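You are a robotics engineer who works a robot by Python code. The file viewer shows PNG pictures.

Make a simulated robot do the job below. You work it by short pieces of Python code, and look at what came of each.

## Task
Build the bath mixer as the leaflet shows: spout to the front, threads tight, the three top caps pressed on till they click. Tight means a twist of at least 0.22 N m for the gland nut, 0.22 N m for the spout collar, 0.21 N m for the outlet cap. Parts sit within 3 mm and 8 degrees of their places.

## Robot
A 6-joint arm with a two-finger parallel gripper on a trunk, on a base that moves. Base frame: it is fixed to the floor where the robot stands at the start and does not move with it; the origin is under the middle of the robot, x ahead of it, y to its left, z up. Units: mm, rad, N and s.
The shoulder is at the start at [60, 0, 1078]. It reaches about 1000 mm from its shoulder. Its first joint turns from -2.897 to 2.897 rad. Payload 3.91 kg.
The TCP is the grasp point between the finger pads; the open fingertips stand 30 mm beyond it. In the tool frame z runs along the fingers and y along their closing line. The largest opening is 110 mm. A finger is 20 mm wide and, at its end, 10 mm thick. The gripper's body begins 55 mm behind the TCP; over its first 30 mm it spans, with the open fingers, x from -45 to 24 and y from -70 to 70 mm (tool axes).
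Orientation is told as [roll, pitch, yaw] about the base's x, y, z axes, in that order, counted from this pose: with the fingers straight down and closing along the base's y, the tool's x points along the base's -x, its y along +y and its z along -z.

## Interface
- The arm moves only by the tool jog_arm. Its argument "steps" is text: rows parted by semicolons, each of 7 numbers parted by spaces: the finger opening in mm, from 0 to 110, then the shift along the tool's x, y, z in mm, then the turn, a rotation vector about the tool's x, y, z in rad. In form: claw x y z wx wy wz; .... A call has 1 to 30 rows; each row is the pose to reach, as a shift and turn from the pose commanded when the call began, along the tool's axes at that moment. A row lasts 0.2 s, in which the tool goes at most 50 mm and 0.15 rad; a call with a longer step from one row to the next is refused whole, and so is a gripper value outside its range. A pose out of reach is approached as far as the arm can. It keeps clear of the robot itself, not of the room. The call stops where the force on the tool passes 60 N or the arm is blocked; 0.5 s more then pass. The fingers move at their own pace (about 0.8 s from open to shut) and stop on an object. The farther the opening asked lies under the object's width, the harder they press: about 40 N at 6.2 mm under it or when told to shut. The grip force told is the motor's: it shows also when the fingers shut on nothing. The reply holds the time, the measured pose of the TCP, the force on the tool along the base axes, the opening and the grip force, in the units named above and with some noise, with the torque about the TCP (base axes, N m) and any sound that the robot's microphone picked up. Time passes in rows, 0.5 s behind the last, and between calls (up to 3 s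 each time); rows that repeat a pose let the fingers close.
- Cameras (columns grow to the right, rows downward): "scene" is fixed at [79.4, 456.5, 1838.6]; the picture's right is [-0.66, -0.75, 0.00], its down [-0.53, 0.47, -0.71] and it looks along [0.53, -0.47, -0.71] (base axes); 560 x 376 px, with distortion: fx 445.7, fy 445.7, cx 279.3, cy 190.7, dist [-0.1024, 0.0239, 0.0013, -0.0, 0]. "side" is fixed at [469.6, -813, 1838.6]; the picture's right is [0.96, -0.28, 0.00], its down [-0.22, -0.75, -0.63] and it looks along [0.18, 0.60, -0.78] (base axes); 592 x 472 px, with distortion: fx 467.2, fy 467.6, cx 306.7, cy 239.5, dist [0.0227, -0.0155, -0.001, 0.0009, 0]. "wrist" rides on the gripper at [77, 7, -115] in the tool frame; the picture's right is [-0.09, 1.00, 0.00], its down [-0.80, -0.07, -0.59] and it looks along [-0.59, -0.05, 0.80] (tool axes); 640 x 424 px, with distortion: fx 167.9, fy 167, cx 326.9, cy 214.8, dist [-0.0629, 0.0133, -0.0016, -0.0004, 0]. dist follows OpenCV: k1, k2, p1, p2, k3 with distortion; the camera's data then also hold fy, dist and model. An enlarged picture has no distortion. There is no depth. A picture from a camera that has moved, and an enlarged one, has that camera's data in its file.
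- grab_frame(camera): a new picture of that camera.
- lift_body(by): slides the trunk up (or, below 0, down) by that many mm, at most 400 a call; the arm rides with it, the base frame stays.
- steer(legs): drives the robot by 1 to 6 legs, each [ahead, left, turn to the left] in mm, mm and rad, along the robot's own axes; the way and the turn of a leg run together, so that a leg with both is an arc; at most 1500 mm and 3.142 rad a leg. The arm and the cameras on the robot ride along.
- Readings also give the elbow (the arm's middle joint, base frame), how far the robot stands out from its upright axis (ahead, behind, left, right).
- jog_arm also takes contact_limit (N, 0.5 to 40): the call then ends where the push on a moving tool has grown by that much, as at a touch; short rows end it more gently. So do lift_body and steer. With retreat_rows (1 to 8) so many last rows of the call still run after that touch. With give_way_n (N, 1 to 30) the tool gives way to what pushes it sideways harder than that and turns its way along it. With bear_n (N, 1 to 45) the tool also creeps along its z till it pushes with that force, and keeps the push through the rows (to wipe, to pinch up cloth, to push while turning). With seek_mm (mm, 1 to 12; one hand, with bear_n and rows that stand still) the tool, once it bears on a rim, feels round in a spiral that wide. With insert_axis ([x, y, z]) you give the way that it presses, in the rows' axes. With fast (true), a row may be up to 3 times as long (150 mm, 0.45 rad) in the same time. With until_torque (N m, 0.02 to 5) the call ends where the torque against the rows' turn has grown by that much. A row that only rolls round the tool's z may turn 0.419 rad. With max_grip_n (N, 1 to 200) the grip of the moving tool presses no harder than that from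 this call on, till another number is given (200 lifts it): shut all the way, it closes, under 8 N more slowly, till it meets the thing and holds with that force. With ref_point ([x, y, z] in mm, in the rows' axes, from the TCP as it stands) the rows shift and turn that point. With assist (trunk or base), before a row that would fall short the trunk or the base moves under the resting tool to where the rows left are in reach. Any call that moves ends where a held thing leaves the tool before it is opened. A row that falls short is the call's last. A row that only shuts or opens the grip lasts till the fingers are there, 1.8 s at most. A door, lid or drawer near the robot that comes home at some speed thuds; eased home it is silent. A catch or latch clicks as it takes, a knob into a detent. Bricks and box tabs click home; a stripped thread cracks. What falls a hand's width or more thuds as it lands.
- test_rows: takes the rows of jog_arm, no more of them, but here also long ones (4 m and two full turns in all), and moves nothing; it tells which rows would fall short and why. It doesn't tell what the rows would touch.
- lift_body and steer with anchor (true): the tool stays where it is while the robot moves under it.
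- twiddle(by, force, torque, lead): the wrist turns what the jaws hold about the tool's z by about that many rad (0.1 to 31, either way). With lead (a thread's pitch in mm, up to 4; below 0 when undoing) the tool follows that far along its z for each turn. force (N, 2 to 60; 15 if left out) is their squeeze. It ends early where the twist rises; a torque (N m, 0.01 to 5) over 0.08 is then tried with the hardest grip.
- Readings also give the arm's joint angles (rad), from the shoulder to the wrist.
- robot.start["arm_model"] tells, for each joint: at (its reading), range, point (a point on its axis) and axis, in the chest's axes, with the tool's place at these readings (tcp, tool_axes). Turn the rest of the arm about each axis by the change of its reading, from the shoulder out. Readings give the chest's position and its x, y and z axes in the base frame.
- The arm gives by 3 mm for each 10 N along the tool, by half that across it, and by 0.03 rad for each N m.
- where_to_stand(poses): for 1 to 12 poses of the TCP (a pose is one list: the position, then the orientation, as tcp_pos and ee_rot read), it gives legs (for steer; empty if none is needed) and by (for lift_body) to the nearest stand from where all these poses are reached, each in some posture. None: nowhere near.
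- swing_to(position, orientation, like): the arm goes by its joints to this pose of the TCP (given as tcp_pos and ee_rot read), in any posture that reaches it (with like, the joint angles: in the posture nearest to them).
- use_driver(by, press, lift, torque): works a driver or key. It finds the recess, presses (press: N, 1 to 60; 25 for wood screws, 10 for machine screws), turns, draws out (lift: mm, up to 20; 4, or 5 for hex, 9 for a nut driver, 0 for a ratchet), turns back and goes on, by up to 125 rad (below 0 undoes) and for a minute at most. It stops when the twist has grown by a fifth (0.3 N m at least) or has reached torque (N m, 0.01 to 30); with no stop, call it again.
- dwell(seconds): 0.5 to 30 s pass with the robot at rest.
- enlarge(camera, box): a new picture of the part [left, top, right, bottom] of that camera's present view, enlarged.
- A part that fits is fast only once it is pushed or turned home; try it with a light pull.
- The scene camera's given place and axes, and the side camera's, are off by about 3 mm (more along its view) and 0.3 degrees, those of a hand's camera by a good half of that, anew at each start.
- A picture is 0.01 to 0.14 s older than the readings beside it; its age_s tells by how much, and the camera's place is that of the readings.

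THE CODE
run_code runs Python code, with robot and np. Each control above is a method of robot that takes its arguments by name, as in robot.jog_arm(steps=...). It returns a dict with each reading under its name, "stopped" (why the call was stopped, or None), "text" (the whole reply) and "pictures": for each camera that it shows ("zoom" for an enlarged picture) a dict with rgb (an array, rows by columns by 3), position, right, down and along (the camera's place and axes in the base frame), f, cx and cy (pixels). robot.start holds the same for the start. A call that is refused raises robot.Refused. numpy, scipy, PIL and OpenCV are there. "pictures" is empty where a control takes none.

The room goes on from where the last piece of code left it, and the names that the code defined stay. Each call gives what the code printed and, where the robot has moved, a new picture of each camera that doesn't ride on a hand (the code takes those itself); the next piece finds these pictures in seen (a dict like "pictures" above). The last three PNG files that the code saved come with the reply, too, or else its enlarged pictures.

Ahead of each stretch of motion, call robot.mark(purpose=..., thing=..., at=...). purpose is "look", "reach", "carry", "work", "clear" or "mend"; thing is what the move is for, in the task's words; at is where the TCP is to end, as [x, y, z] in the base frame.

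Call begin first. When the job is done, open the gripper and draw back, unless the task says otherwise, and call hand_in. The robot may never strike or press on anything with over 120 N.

Request:
begin()

```text
The code runs in /workdir/runs/start0.
t: 0.0
tcp_pos: [231.9, 414.6, 1218.5]
ee_rot: [-0.003, 0.0, -0.002]
wrist_force: [0.1, 0.2, -0.2]
moment: [-0.02, -0.02, 0.01]
grip_width: 110.0
finger_force: 0.0
joint angles: [-1.323, 0.321, 0.0, 1.328, 0.0, 1.492, 1.323]
elbow: [81.9, 86.0, 1500.0]
trunk travel left (down, up): [-493.0, 47.0]
robot x, y, heading: [-2.1, 2.0, 0.002]
stands out: [280.0, 280.0, 485.0, 280.0]
chest position: [0.6, 2.0, 1077.3]
chest axes: [[1.0, 0.0, 0.0001], [0.0, 1.0, -0.0012], [-0.0001, 0.0012, 1.0]]
at 0 s; pictures: scene, side
```

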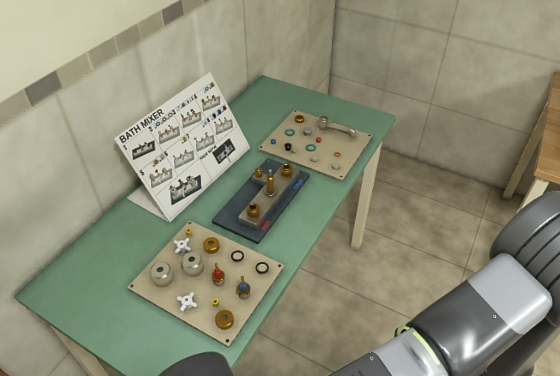

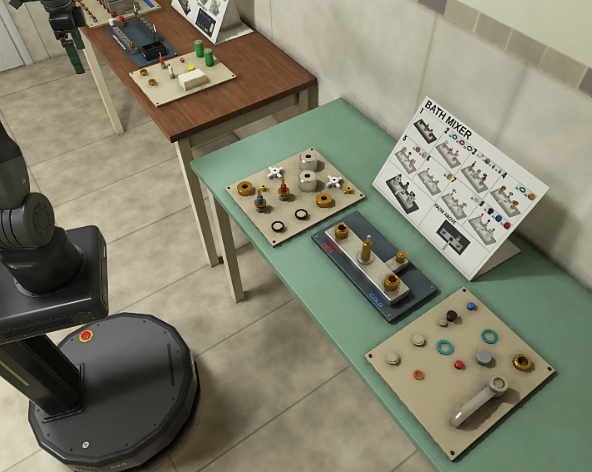

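```python
from PIL import Image
import cv2
print(robot.start.keys())
for k,v in robot.start['pictures'].items():
    print(k,{a:(b if a!='rgb' else b.shape) for a,b in v.items()})
print(robot.start['arm_model'])
def Z(cam,box,name):
    r=robot.enlarge(camera=cam,box=box)
    p=r['pictures']['zoom']
    Image.fromarray(p['rgb']).save(name)
    print(name,{a:(b if a!='rgb' else b.shape) for a,b in p.items()})
    return p
a=Z('scene',[105,65,260,225],'a.png')
b=Z('side',[365,90,555,285],'b.png')
```

```text
dict_keys(['stopped', 'text', 't', 'tcp_pos', 'ee_rot', 'wrist_force', 'moment', 'grip_width', 'finger_force', 'joint angles', 'elbow', 'trunk travel left (down, up)', 'robot x, y, heading', 'stands out', 'chest position', 'chest axes', 'pictures', 'arm_model'])
scene {'position': array([  79.4,  456.5, 1838.6]), 'right': array([-0.6613, -0.7501,  0.    ]), 'down': array([-0.5309,  0.4681, -0.7064]), 'along': array([ 0.5299, -0.4672, -0.7078]), 'f': 445.7, 'cx': 279.3, 'cy': 190.7, 'fy': 445.7, 'dist': array([-0.1024,  0.0239,  0.0013, -0.    ,  0.    ]), 'model': 'radial', 'age_s': 0.043, 'rgb': (376, 560, 3)}
wrist {'position': array([ 154.8,  423.1, 1332.6]), 'right': array([8.770e-02, 9.961e-01, 6.000e-04]), 'down': array([ 0.8008, -0.0709,  0.5947]), 'along': array([ 0.5925, -0.0517, -0.804 ]), 'f': 167.9, 'cx': 326.9, 'cy': 214.8, 'fy': 167.0, 'dist': array([-0.0629,  0.0133, -0.0016, -0.0004,  0.    ]), 'model': 'radial', 'age_s': 0.052, 'rgb': (424, 640, 3)}
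side {'position': array([ 469.6, -813. , 1838.6]), 'right': array([ 0.9595, -0.2818,  0.    ]), 'down': array([-0.2196, -0.7477, -0.6266]), 'along': array([ 0.1766,  0.6012, -0.7793]), 'f': 467.2, 'cx': 306.7, 'cy': 239.5, 'fy': 467.6, 'dist': array([ 0.0227, -0.0155, -0.001 ,  0.0009,  0.    ]), 'model': 'radial', 'age_s': 0.027, 'rgb': (472, 592, 3)}
{'at': [-1.32226, 0.32097, 0.0, 1.32889, 0.0, 1.49173, 1.32244], 'range': [[-2.86234, 2.86234], [-1.46608, 2.05949], [0.0, 0.0], [0.03491, 2.6529], [-2.86234, 2.86234], [-2.00713, 2.00713], [-3.00197, 3.00197]], 'point': [[60.1, -1.1, -179.9], [60.1, -1.3, 0.1], [70.1, 38.0, 122.6], [81.9, 83.7, 424.0], [109.1, 191.3, 365.2], [232.2, 411.8, 346.1], [232.2, 411.9, 276.1]], 'axis': [[-0.0001, 0.0012, -1.0], [-0.9693, 0.2459, 0.0004], [0.0, 0.0, 0.0], [-0.9693, 0.2459, 0.0004], [0.2452, 0.9663, -0.0779], [-0.9693, 0.2459, 0.0004], [-0.0001, 0.0012, -1.0]], 'slides': [False, False, False, False, False, False, False], 'tcp': [232.2, 412.0, 141.1], 'tool_axes': [[-1.0, 0.0002, 0.0001], [0.0002, 1.0, 0.0012], [-0.0001, 0.0012, -1.0]]}
a.png {'position': array([  79.4,  456.5, 1838.6]), 'right': array([-0.6613, -0.7501,  0.    ]), 'down': array([-0.5309,  0.4681, -0.7064]), 'along': array([ 0.5299, -0.4672, -0.7078]), 'f': 1021.9, 'cx': 506.9, 'cy': 295.6, 'age_s': 0.043, 'rgb': (375, 560, 3)}
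b.png {'position': array([ 469.6, -813. , 1838.6]), 'right': array([ 0.9595, -0.2818,  0.    ]), 'down': array([-0.2196, -0.7477, -0.6266]), 'along': array([ 0.1766,  0.6012, -0.7793]), 'f': 1145.0, 'cx': -77.6, 'cy': 364.6, 'age_s': 0.027, 'rgb': (476, 592, 3)}
at 0 s; pictures: a.png, b.png
```

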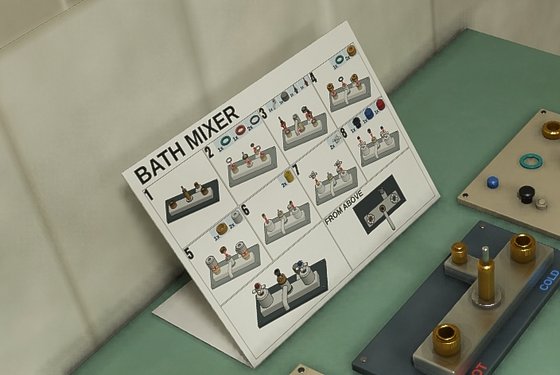

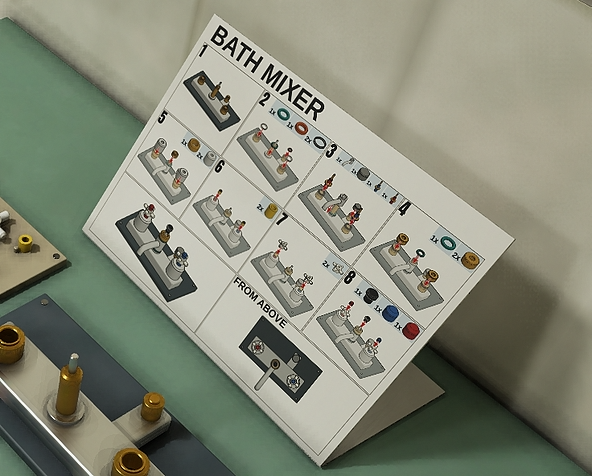

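```python
def ZZ(cam,cx,cy,w=None):
    W,H={'scene':(560,376),'side':(592,472),'wrist':(640,424)}[cam]
    if w is None: w=W/6
    h=w*H/W
    r=robot.enlarge(camera=cam,box=[cx-w/2,cy-h/2,cx+w/2,cy+h/2])
    return r['pictures']['zoom']
def save(p,name,s=1):
    im=p['rgb'] if isinstance(p,dict) else p
    im=Image.fromarray(im)
    if s!=1: im=im.resize((int(im.width*s),int(im.height*s)),Image.LANCZOS)
    im.save(name)
save(ZZ('side',450,140,90),'a.png',2)
save(ZZ('side',505,185,90),'b.png',2)
save(ZZ('side',420,175,90),'c.png',2)
```

```text
at 0 s; pictures: a.png, b.png, c.png
```

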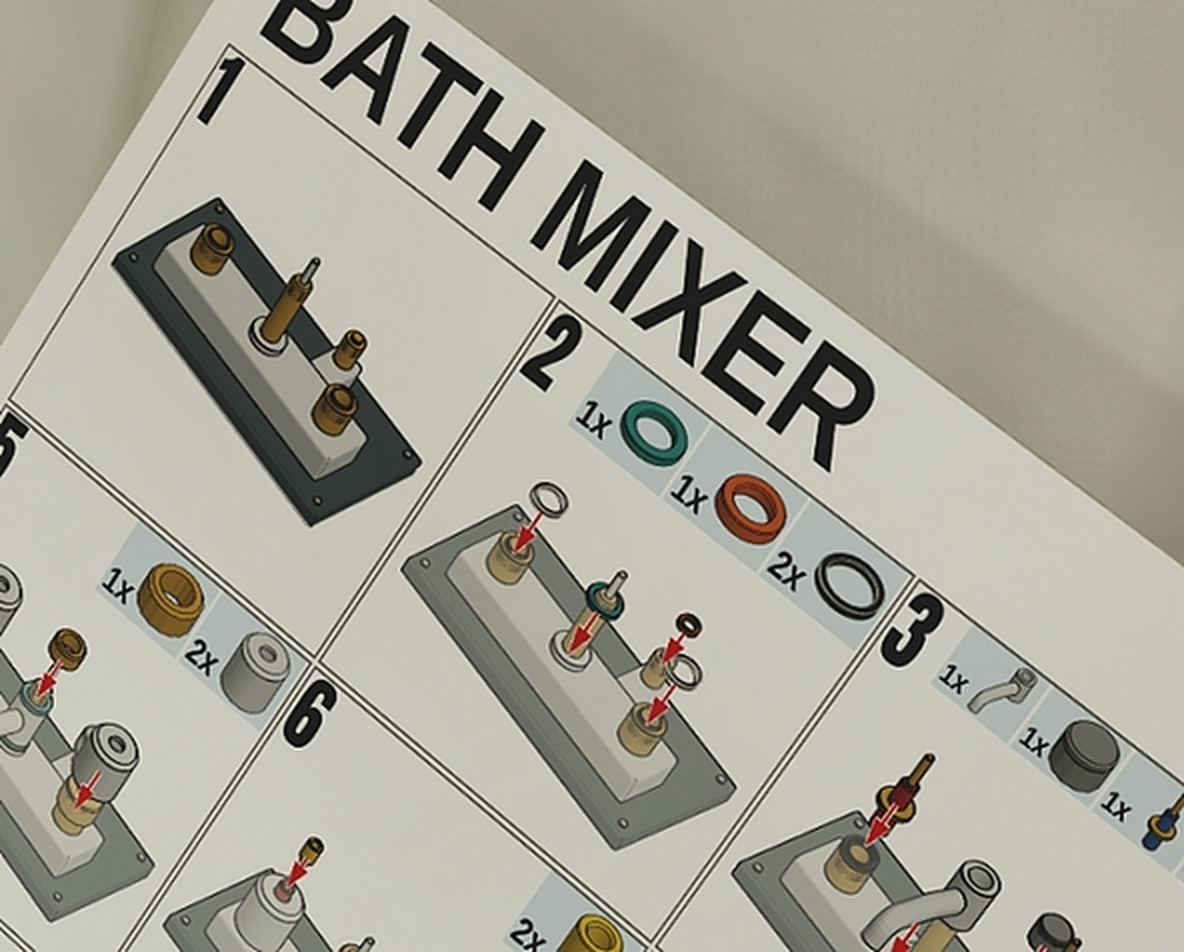

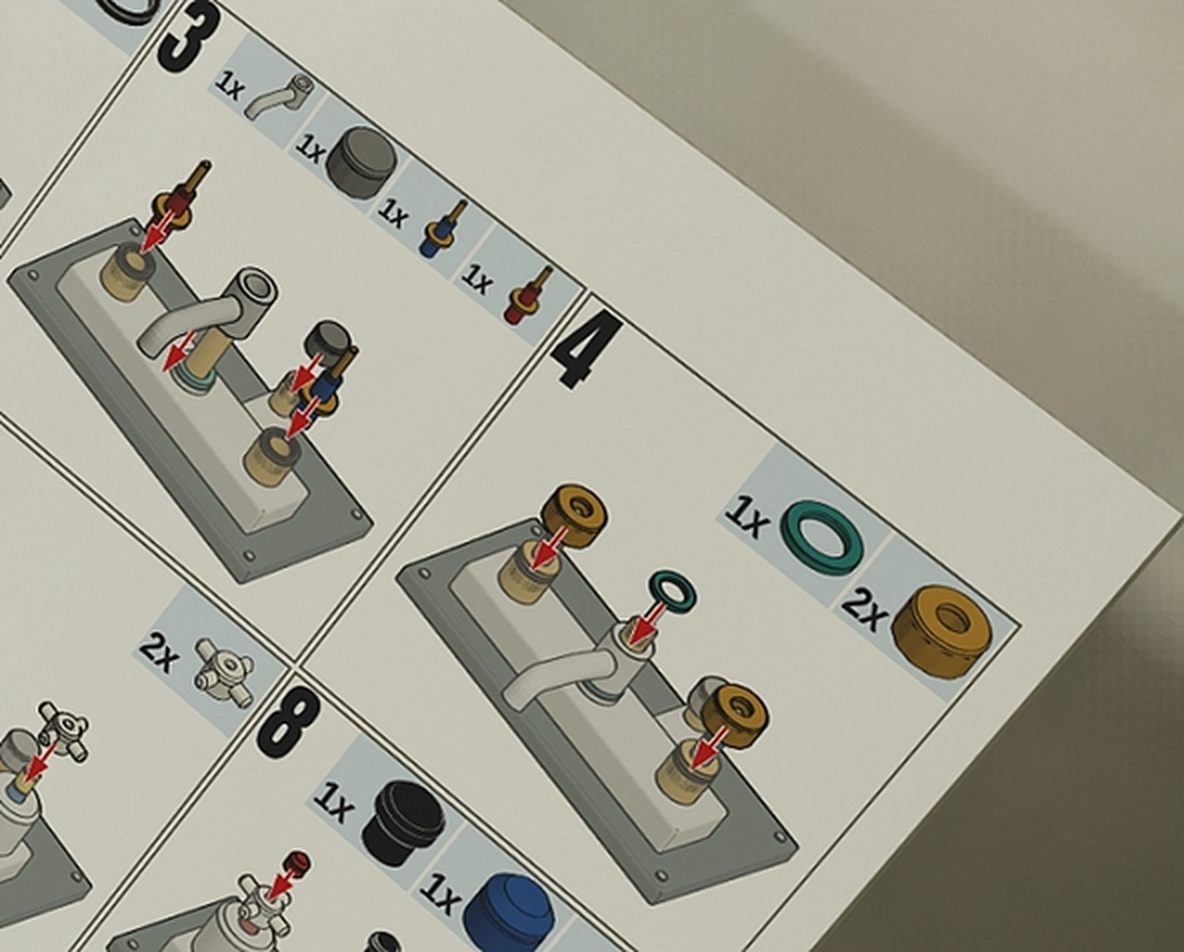

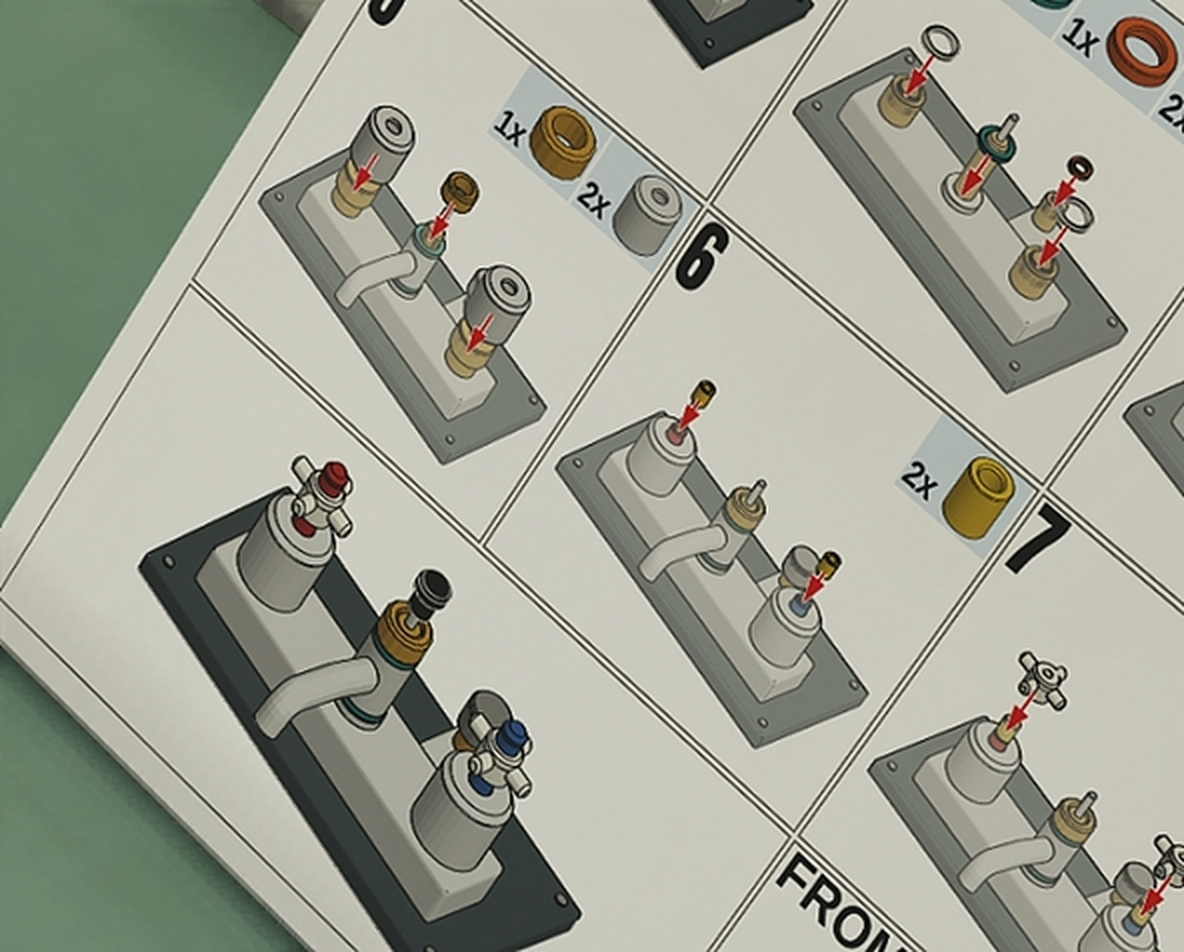

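```python
save(ZZ('side',475,228,90),'a.png',2)
save(ZZ('side',292,195,150),'b.png',2)
save(ZZ('side',460,365,200),'c.png',2)
```

```text
at 0 s; pictures: a.png, b.png, c.png
```

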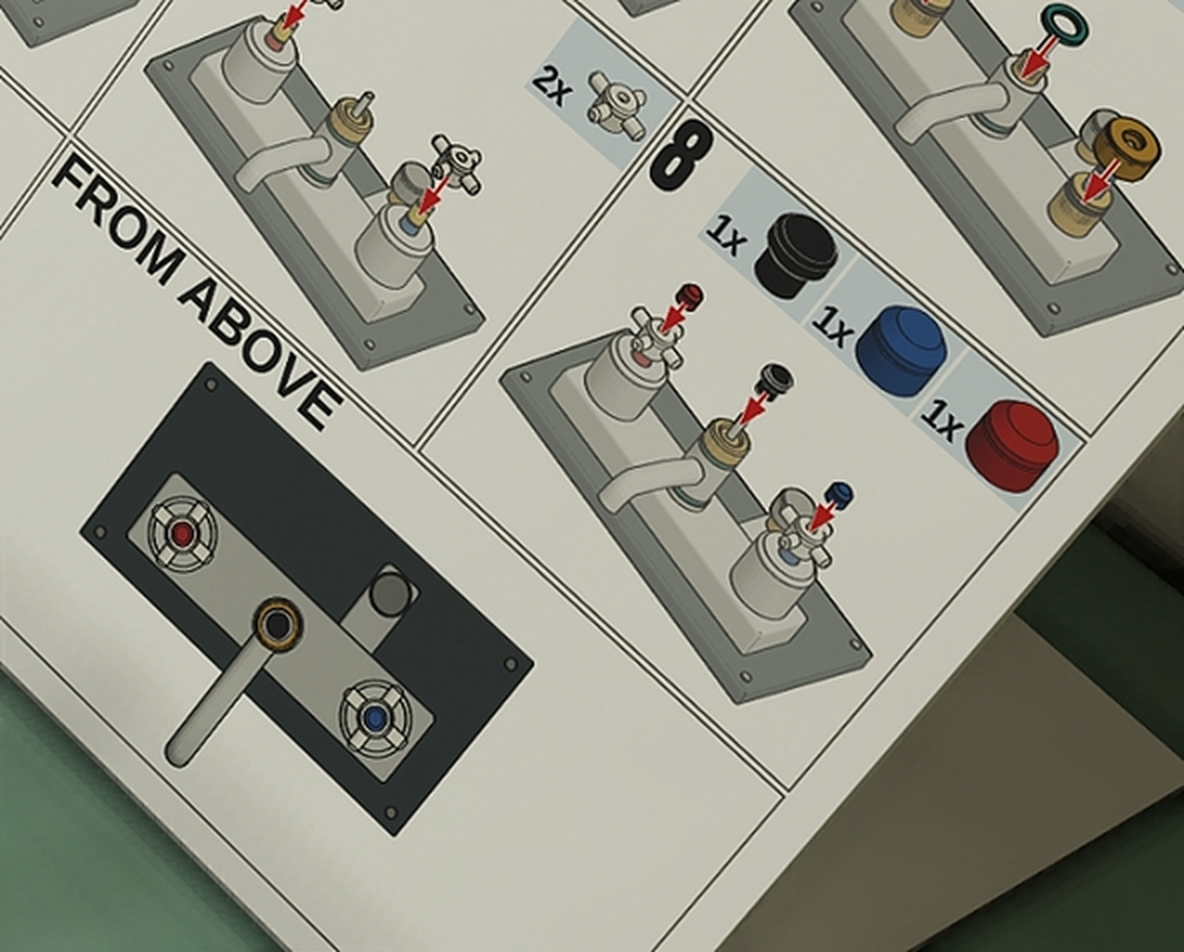

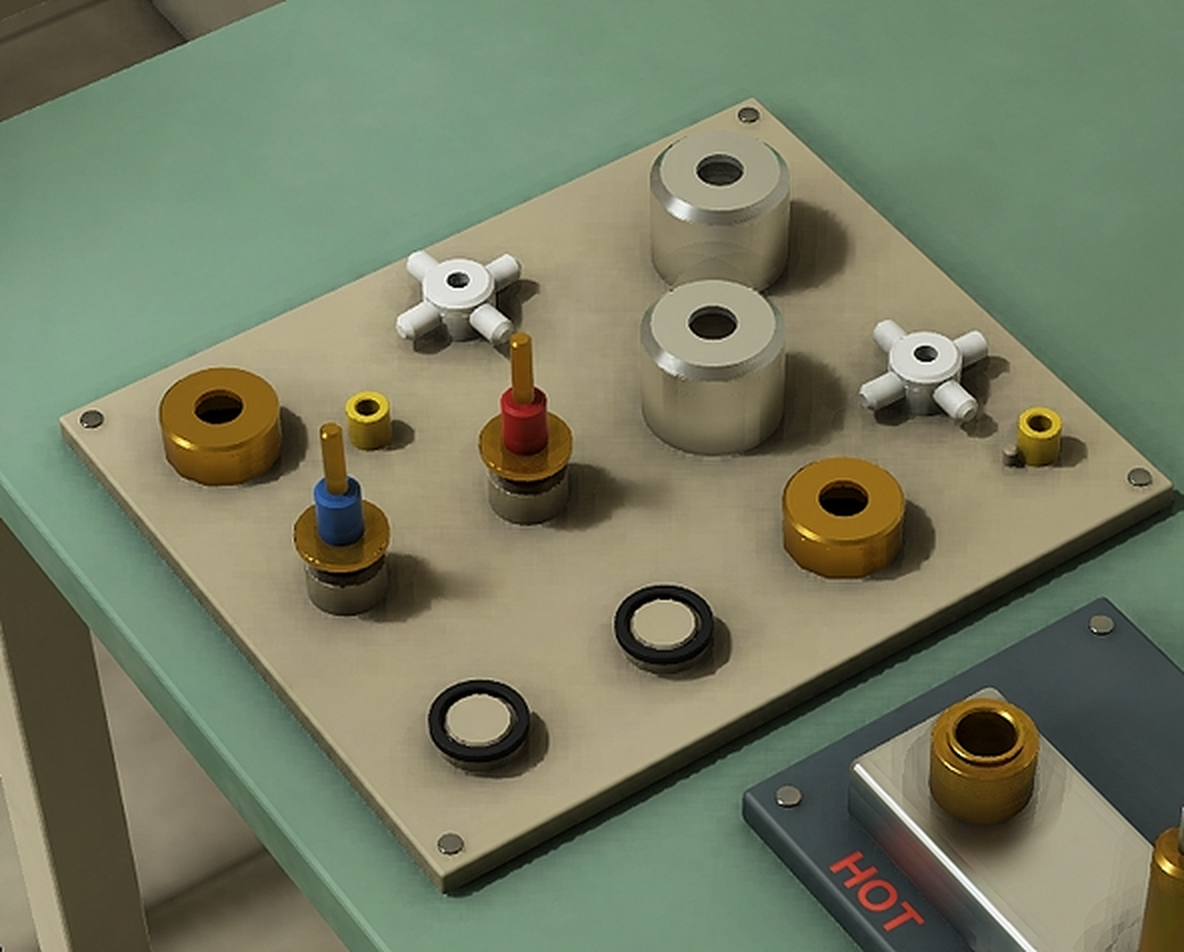

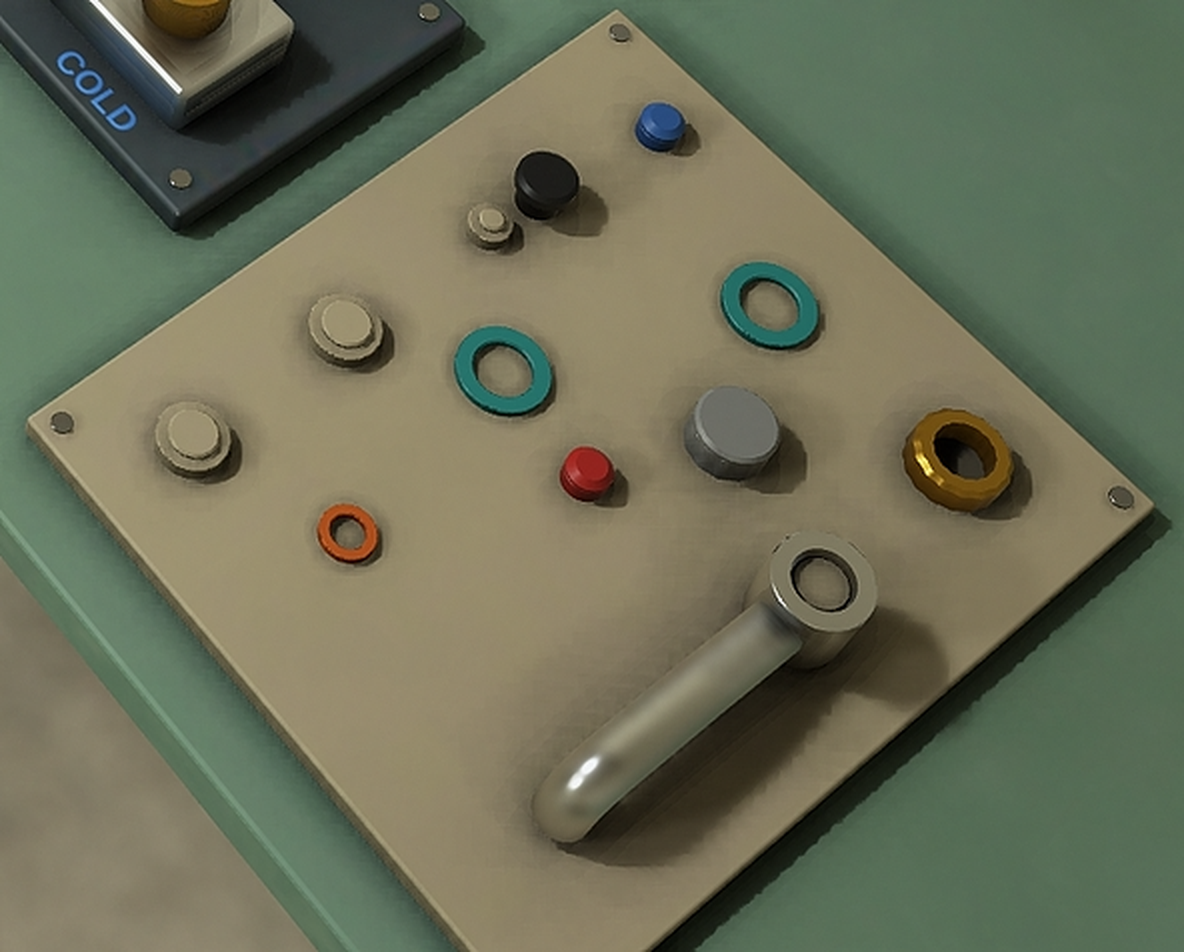

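```python
save(ZZ('side',375,265,135),'a.png',2)
save(ZZ('scene',262,198,130),'b.png',2)
w=robot.grab_frame(camera='wrist')
print(w.keys())
save(w['pictures']['wrist'],'c.png',2)
```

```text
dict_keys(['stopped', 'text', 'taken', 'pictures'])
at 0 s; pictures: a.png, b.png, c.png
```

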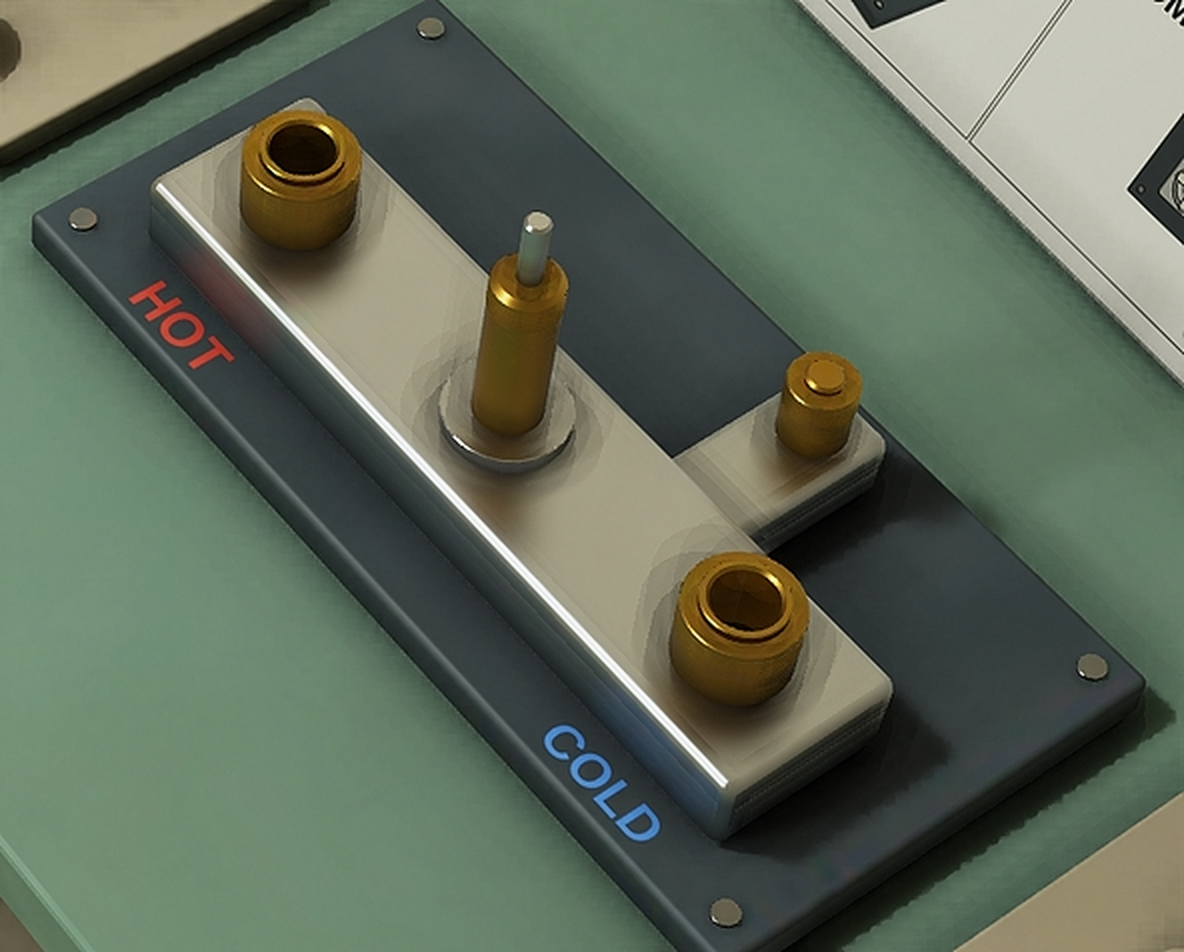

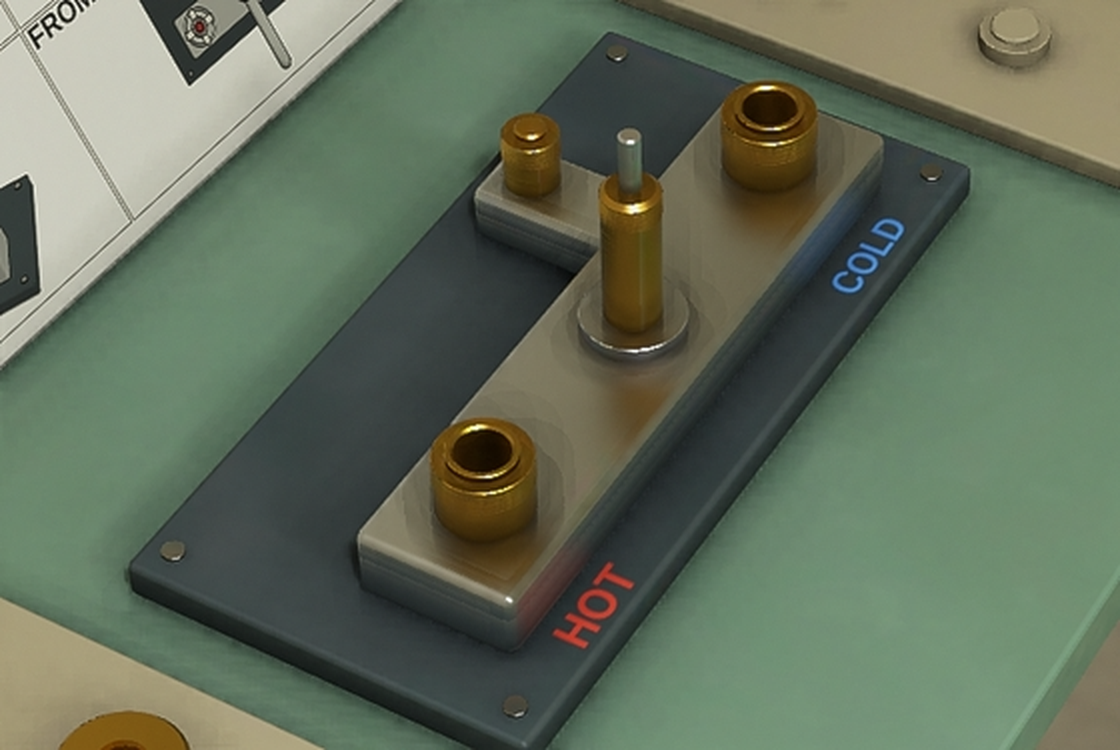

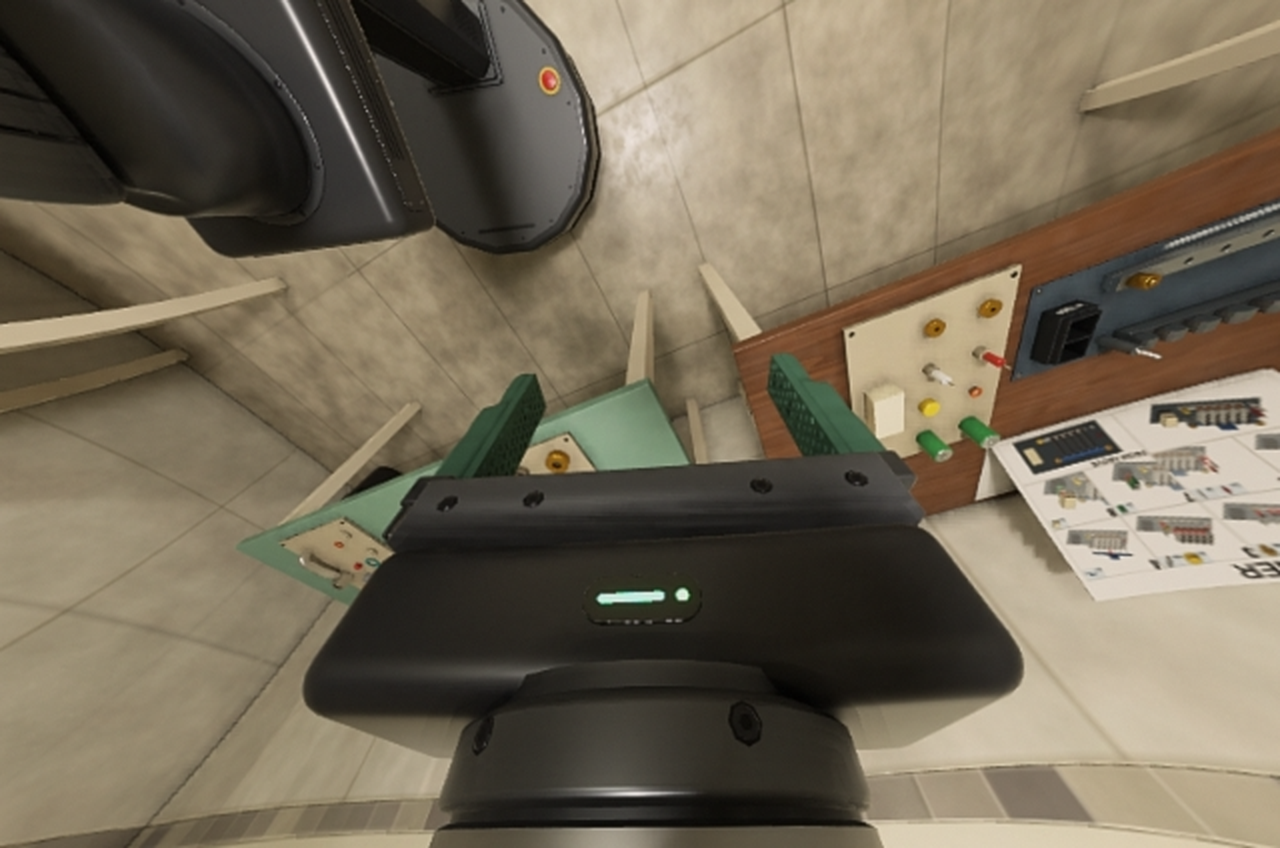

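```python
def ray(p,u,v):
    d=p['along']+p['right']*(u-p['cx'])/p['f']+p['down']*(v-p['cy'])/p.get('fy',p['f'])
    return np.array(p['position'],float),d/np.linalg.norm(d)
def proj(p,X):
    X=np.asarray(X,float)-p['position']
    z=X@p['along']; x=(X@p['right'])/z; y=(X@p['down'])/z
    if 'dist' in p:
        k1,k2,p1,p2,k3=p['dist']; r2=x*x+y*y; k=1+k1*r2+k2*r2*r2+k3*r2**3
        x,y=x*k+2*p1*x*y+p2*(r2+2*x*x), y*k+p1*(r2+2*y*y)+2*p2*x*y
    return np.stack([p['cx']+p['f']*x,p['cy']+p.get('fy',p['f'])*y],-1)
def onz(p,u,v,z):
    o,d=ray(p,u,v); return o+d*(z-o[2])/d[2]
def tri(*rs):
    A=np.zeros((3,3));b=np.zeros(3)
    for o,d in rs:
        M=np.eye(3)-np.outer(d,d);A+=M;b+=M@o
    X=np.linalg.solve(A,b)
    return X,[np.linalg.norm(np.cross(X-o,d)) for o,d in rs]
def h(u,v,s=2): return (u+.5)/s-.5,(v+.5)/s-.5
P={}
P['sideM']=ZZ('side',375,265,135); P['sceneM']=ZZ('scene',262,198,130)
P['sideL']=ZZ('side',292,195,150); P['sideR']=ZZ('side',460,365,200)
P['sceneL']=ZZ('scene',205,283,185); P['sceneR']=ZZ('scene',316,143,125)
save(P['sceneL'],'a.png',2);save(P['sceneR'],'b.png',2)
pts={'scrHF':((83,218),(514,706)),'scrHB':((430,27),(173,551)),'scrCF':((726,912),(931,173)),'scrCB':((1092,666),(617,52)),
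'pin':((538,222),(629,135)),'hot':((302,149),(483,449)),'cold':((743,596),(769,104)),'out':((826,374),(530,125))}
for k,(a,b) in pts.items():
    X,e=tri(ray(P['sideM'],*h(*a)),ray(P['sceneM'],*h(*b)));print(k,X.round(1),np.round(e,2))
```

```text
scrHF [730.3 -32.6 836.4] [2.67 2.67]
scrHB [863.   12.7 836.2] [2.27 2.27]
scrCF [ 828.6 -320.2  835. ] [2.58 2.58]
scrCB [ 962.  -274.9  835.3] [2.5 2.5]
pin [ 820.3 -162.3  955.7] [2.46 2.46]
hot [787.5 -68.3 891.5] [2.55 2.55]
cold [ 852.  -256.8  892.1] [2.93 2.93]
out [ 907.9 -187.7  885.3] [2.5 2.5]
at 0 s; pictures: a.png, b.png
```

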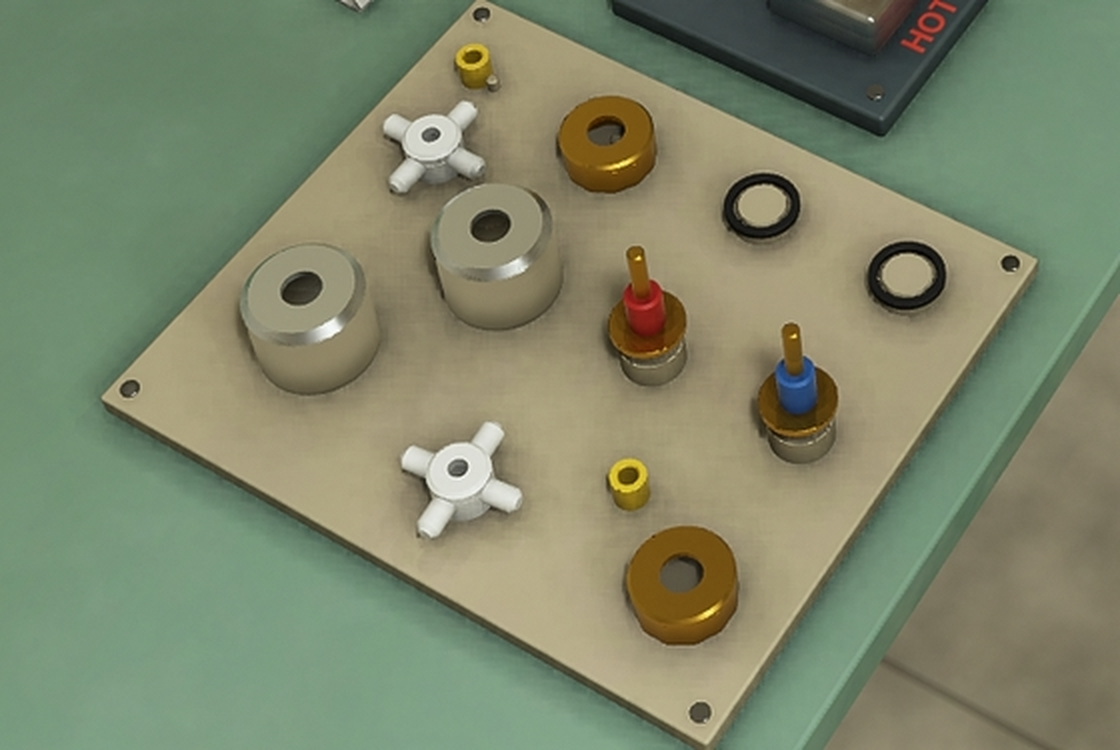

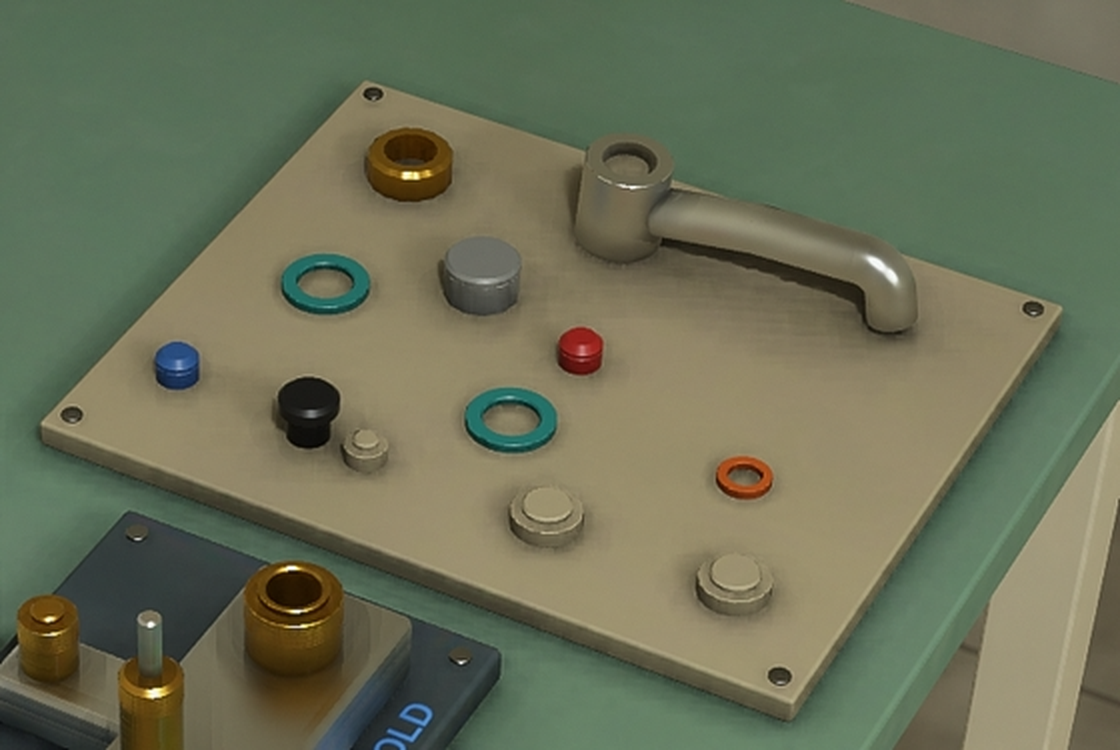

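```python
ptsL={'L1':((91,418),(700,712)),'L2':((748,115),(129,388)),'L3':((1139,477),(481,14)),'L4':((450,843),(1010,263)),
'nutA':((219,407),(682,572)),'nutB':((843,498),(606,131)),'slvA':((367,406),(628,473)),'slvB':((1040,421),(472,57)),
'hdlA':((458,280),(457,467)),'hdlB':((926,353),(430,135)),'shrA':((719,170),(301,288)),'shrB':((713,322),(490,226)),
'blue':((330,428),(790,329)),'red':((520,339),(636,252)),'orA':((479,718),(907,274)),'orB':((664,622),(762,204))}
ptsR={'R1':((62,422),(779,676)),'R2':((620,33),(72,414)),'R3':((1121,497),(373,94)),
'capB':((661,119),(176,353)),'knob':((548,175),(308,396)),'capR':((588,467),(581,338)),'ocap':((736,420),(483,260)),
'collar':((963,447),(410,149)),'tealA':((503,369),(511,417)),'tealB':((770,303),(325,281)),'orange':((348,531),(745,475)),'spout':((824,580),(629,158)),
'ped1':((195,433),(736,571)),'ped2':((347,322),(548,502)),'ped3':((491,219),(366,438))}
OBS={}
for pp,s1,s2 in((pts,'sideM','sceneM'),(ptsL,'sideL','sceneL'),(ptsR,'sideR','sceneR')):
  for k,(a,b) in pp.items():
    OBS[k]=(ray(P[s1],*h(*a)),ray(P[s2],*h(*b)))
    X,e=tri(*OBS[k]);print(k,X.round(1),np.round(e,2))
```

```text
scrHF [730.3 -32.6 836.4] [2.67 2.67]
scrHB [863.   12.7 836.2] [2.27 2.27]
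scrCF [ 828.6 -320.2  835. ] [2.58 2.58]
scrCB [ 962.  -274.9  835.3] [2.5 2.5]
pin [ 820.3 -162.3  955.7] [2.46 2.46]
hot [787.5 -68.3 891.5] [2.55 2.55]
cold [ 852.  -256.8  892.1] [2.93 2.93]
out [ 907.9 -187.7  885.3] [2.5 2.5]
L1 [529.3 223.3 834.2] [2.76 2.76]
L2 [822.1 323.1 832.8] [2.27 2.27]
L3 [904.8  82.8 831.7] [2.3 2.3]
L4 [611.8 -17.1 832.9] [2.88 2.88]
nutA [575.5 196.6 852.5] [2.53 2.53]
nutB [787.3  86.  851.2] [2.21 2.21]
slvA [630.  185.2 848.8] [2.75 2.75]
slvB [872.2 107.2 846.9] [1.89 1.89]
hdlA [679.  239.4 852.3] [2.55 2.55]
hdlB [841.  150.3 851.1] [2.06 2.06]
shrA [786.9 247.  875.3] [2.24 2.24]
shrB [760.5 165.6 874.9] [2.09 2.09]
blue [604.6 112.4 914.1] [2.67 2.67]
red [679.9 137.7 913.5] [2.32 2.32]
orA [633.6  27.2 842.8] [2.52 2.52]
orB [709.1  52.9 842.7] [2.48 2.48]
R1 [ 744.6 -404.9  831.5] [3.17 3.17]
R2 [1037.9 -305.4  830.5] [2.6 2.6]
R3 [1120.8 -546.7  829.7] [2.69 2.69]
capB [1028.5 -353.1  841.4] [3.29 3.29]
knob [ 966.4 -367.9  849.8] [2.65 2.65]
capR [ 926.9 -482.2  841.9] [3.51 3.51]
ocap [ 986.5 -483.2  847.4] [2.5 2.5]
collar [1065.4 -516.3  844.5] [2.66 2.66]
tealA [ 917.6 -433.6  833.4] [2.93 2.93]
tealB [1032.6 -437.6  833. ] [2.69 2.69]
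orange [ 831.  -477.4  833.8] [2.89 2.89]
spout [ 974.1 -554.4  870.7] [3.13 3.13]
ped1 [ 789.1 -427.3  840.9] [3.05 3.05]
ped2 [ 864.4 -401.2  841.5] [2.98 2.98]
ped3 [ 940.  -375.3  840.5] [3.02 3.02]
at 0 s; pictures: none, as the robot has not moved
```

```python
for i in range(4):
    w=robot.grab_frame(camera='wrist'); p=w['pictures']['wrist']
    print(p['position'],p['right'],p['down'],p['along'],p['age_s'])
print(w['text'],w['taken'])
save(ZZ('wrist',255,212,107),'a.png',2)
save(ZZ('wrist',405,202,107),'b.png',2)
save(ZZ('side',70,40,130),'c.png',2)
S=robot.start['pictures']
def und(p,u,v):
    K=np.array([[p['f'],0,p['cx']],[0,p['fy'],p['cy']],[0,0,1]])
    x,y=cv2.undistortPoints(np.array([[[u,v]]],float),K,p['dist'])[0,0]
    d=p['along']+p['right']*x+p['down']*y
    return p['position'],d/np.linalg.norm(d)
O=np.array([820.3,-162.3,0]);TH=0.33
U=np.array([np.cos(TH),np.sin(TH),0]);V=np.array([-np.sin(TH),np.cos(TH),0])
def tf(X): X=np.array(X)-O; return np.array([X@U,X@V,X[2]])
for uv in [(191,163),(420,472),(342,97),(472,280),(372,185)]:
    o,d=und(S['side'],*uv);X=o+d*(822-o[2])/d[2];print(uv,X.round(0),tf(X).round(0))
for a,b in [((427,95),(112,140)),((549,187),(211,72))]:
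    X,e=tri(und(S['side'],*a),und(S['scene'],*b));print(X.round(0),tf(X).round(0),e)
```

```text
[ 154.8  423.1 1332.6] [8.770e-02 9.961e-01 6.000e-04] [ 0.8008 -0.0709  0.5947] [ 0.5925 -0.0517 -0.804 ] 0.052
[ 154.8  423.1 1332.6] [8.770e-02 9.961e-01 6.000e-04] [ 0.8008 -0.0709  0.5947] [ 0.5925 -0.0517 -0.804 ] 0.052
[ 154.8  423.1 1332.6] [8.770e-02 9.961e-01 6.000e-04] [ 0.8008 -0.0709  0.5947] [ 0.5925 -0.0517 -0.804 ] 0.052
[ 154.8  423.1 1332.6] [8.770e-02 9.961e-01 6.000e-04] [ 0.8008 -0.0709  0.5947] [ 0.5925 -0.0517 -0.804 ] 0.052
taken 
Traceback (most recent call last):
  File "code7", line 8, in <module>
    save(ZZ('side',70,40,130),'c.png',2)
         ~~^^^^^^^^^^^^^^^^^^
  File "code2", line 6, in ZZ
    r=robot.enlarge(camera=cam,box=[cx-w/2,cy-h/2,cx+w/2,cy+h/2])
Refused: -11.824324324324323 is not a number from 0 to 472
at 0 s; pictures: a.png, b.png
```

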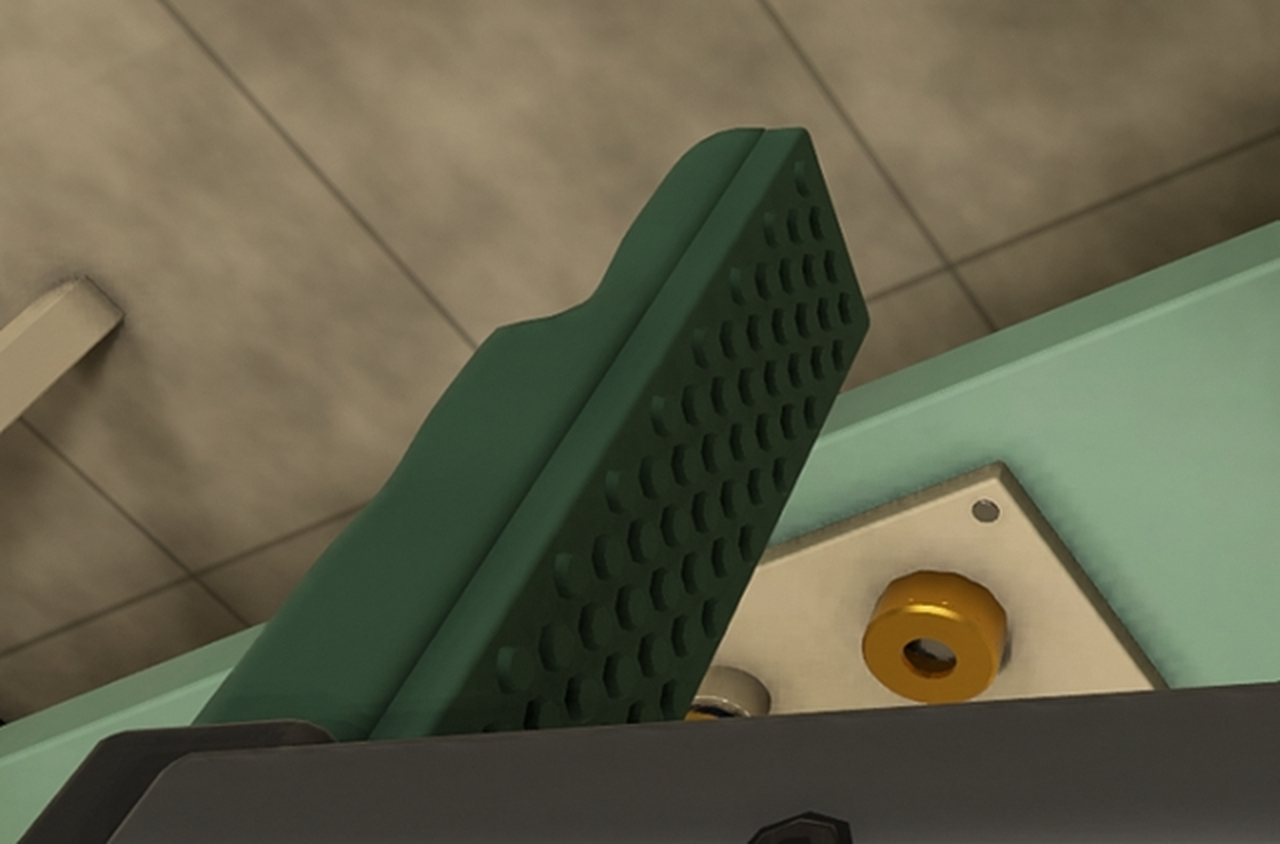

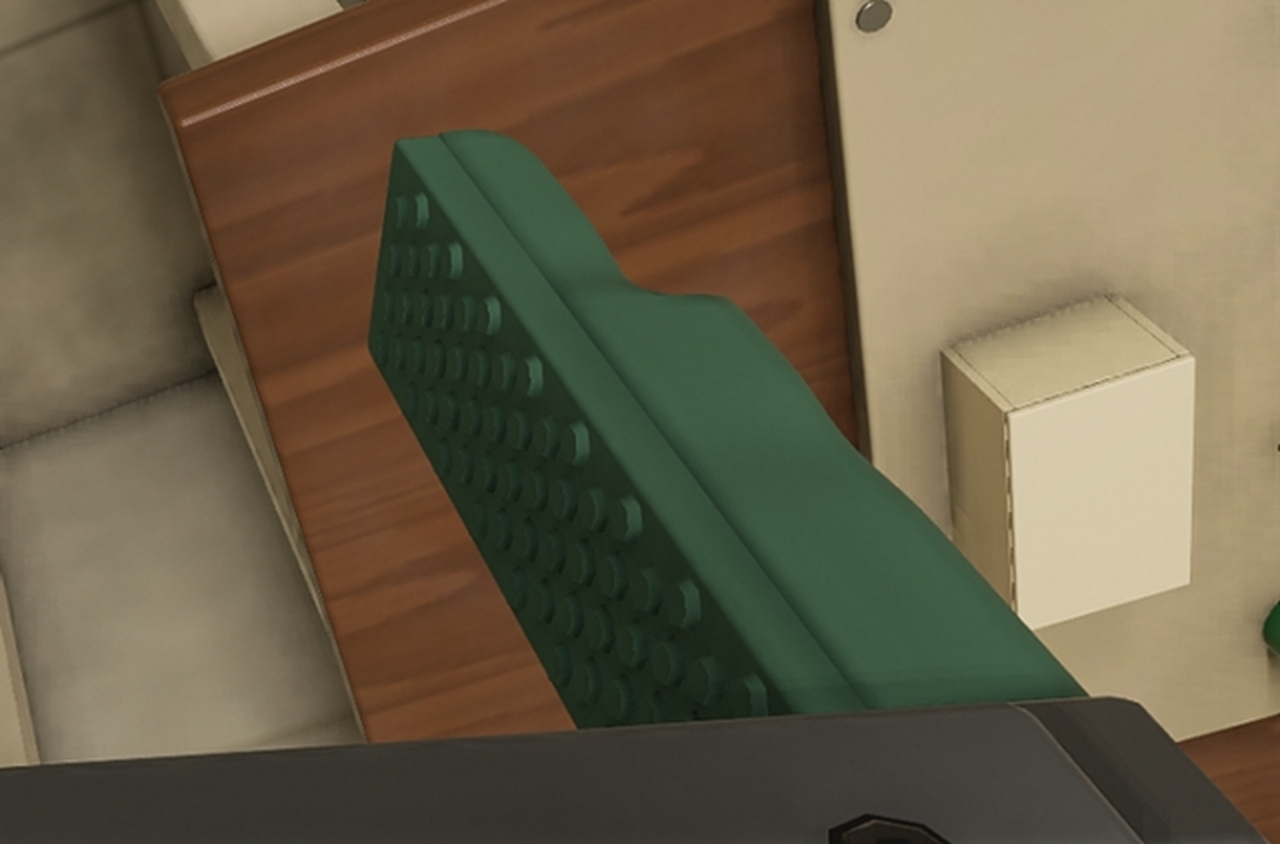

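```python
from scipy.spatial.transform import Rotation as Rot
def ZZ(cam,cx,cy,w=None):
    W,H={'scene':(560,376),'side':(592,472),'wrist':(640,424)}[cam]
    if w is None: w=W/6
    hh=w*H/W
    cx=min(max(cx,w/2),W-w/2);cy=min(max(cy,hh/2),H-hh/2)
    r=robot.enlarge(camera=cam,box=[max(0,cx-w/2),max(0,cy-hh/2),min(W,cx+w/2),min(H,cy+hh/2)])
    p=r['pictures']['zoom'];p['cam']=cam
    return p
S=robot.start['pictures']
def und(p,u,v):
    K=np.array([[p['f'],0,p['cx']],[0,p['fy'],p['cy']],[0,0,1]])
    x,y=cv2.undistortPoints(np.array([[[u,v]]],float),K,p['dist'])[0,0]
    d=p['along']+p['right']*x+p['down']*y
    return p['position'],d/np.linalg.norm(d)
O=np.array([820.3,-162.3,0]);TH=0.33
U=np.array([np.cos(TH),np.sin(TH),0]);V=np.array([-np.sin(TH),np.cos(TH),0])
def tf(X): X=np.array(X)-O; return np.array([X@U,X@V,X[2]])
for uv in [(191,163),(420,472),(342,97),(472,280),(372,185)]:
    o,d=und(S['side'],*uv);X=o+d*(822-o[2])/d[2];print(uv,X.round(0),tf(X).round(0))
for a,b in [((427,95),(112,140)),((549,187),(211,72))]:
    X,e=tri(und(S['side'],*a),und(S['scene'],*b));print(X.round(0),tf(X).round(0),e)
R0=np.diag([-1.,1,-1])
def Rof(e): return Rot.from_euler('xyz',e).as_matrix()@R0
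st=robot.start
Rt=Rof(st['ee_rot']);tp=np.array(st['tcp_pos'])
P['wf1']=ZZ('wrist',255,212,107);P['wf2']=ZZ('wrist',405,202,107)
p=P['wf1']
print('cam in tool',Rt.T@(p['position']-tp),Rt.T@p['right'],Rt.T@p['down'],Rt.T@p['along'])
for nm,uv,y in[('wf1',(806,128),-55),('wf1',(870,322),-55),('wf2',(397,140),55),('wf2',(368,348),55)]:
    o,d=ray(P[nm],*h(*uv));o=Rt.T@(o-tp);d=Rt.T@d
    print((o+d*(30-o[2])/d[2]).round(2))
save(ZZ('side',70,40,130),'c.png',2)
```

```text
(191, 163) [432. 378. 822.] [-192.  637.  822.]
(420, 472) [ 749. -661.  822.] [-229. -448.  822.]
(342, 97) [1014.  580.  822.] [424. 640. 822.]
(472, 280) [1074. -280.  822.] [ 202. -193.  822.]
(372, 185) [953. 121. 822.] [218. 225. 822.]
[1105.  171. 1078.] [ 377.  223. 1078.] [np.float64(0.19495076181509116), np.float64(0.1949507618146332)]
[1210. -239. 1084.] [ 343. -199. 1084.] [np.float64(0.2097138658742368), np.float64(0.2097138658742867)]
cam in tool [  77.11684579    8.00344606 -114.12452386] [-0.08570763  0.99626712 -0.00358881] [-0.8009402  -0.07108204 -0.59448943] [-0.59260221 -0.04810267  0.80414793]
[  9.29 -54.06  30.  ]
[ -9.76 -54.04  30.  ]
[ 9.27 57.34 30.  ]
[-9.93 57.22 30.  ]
at 0 s; pictures: c.png
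```

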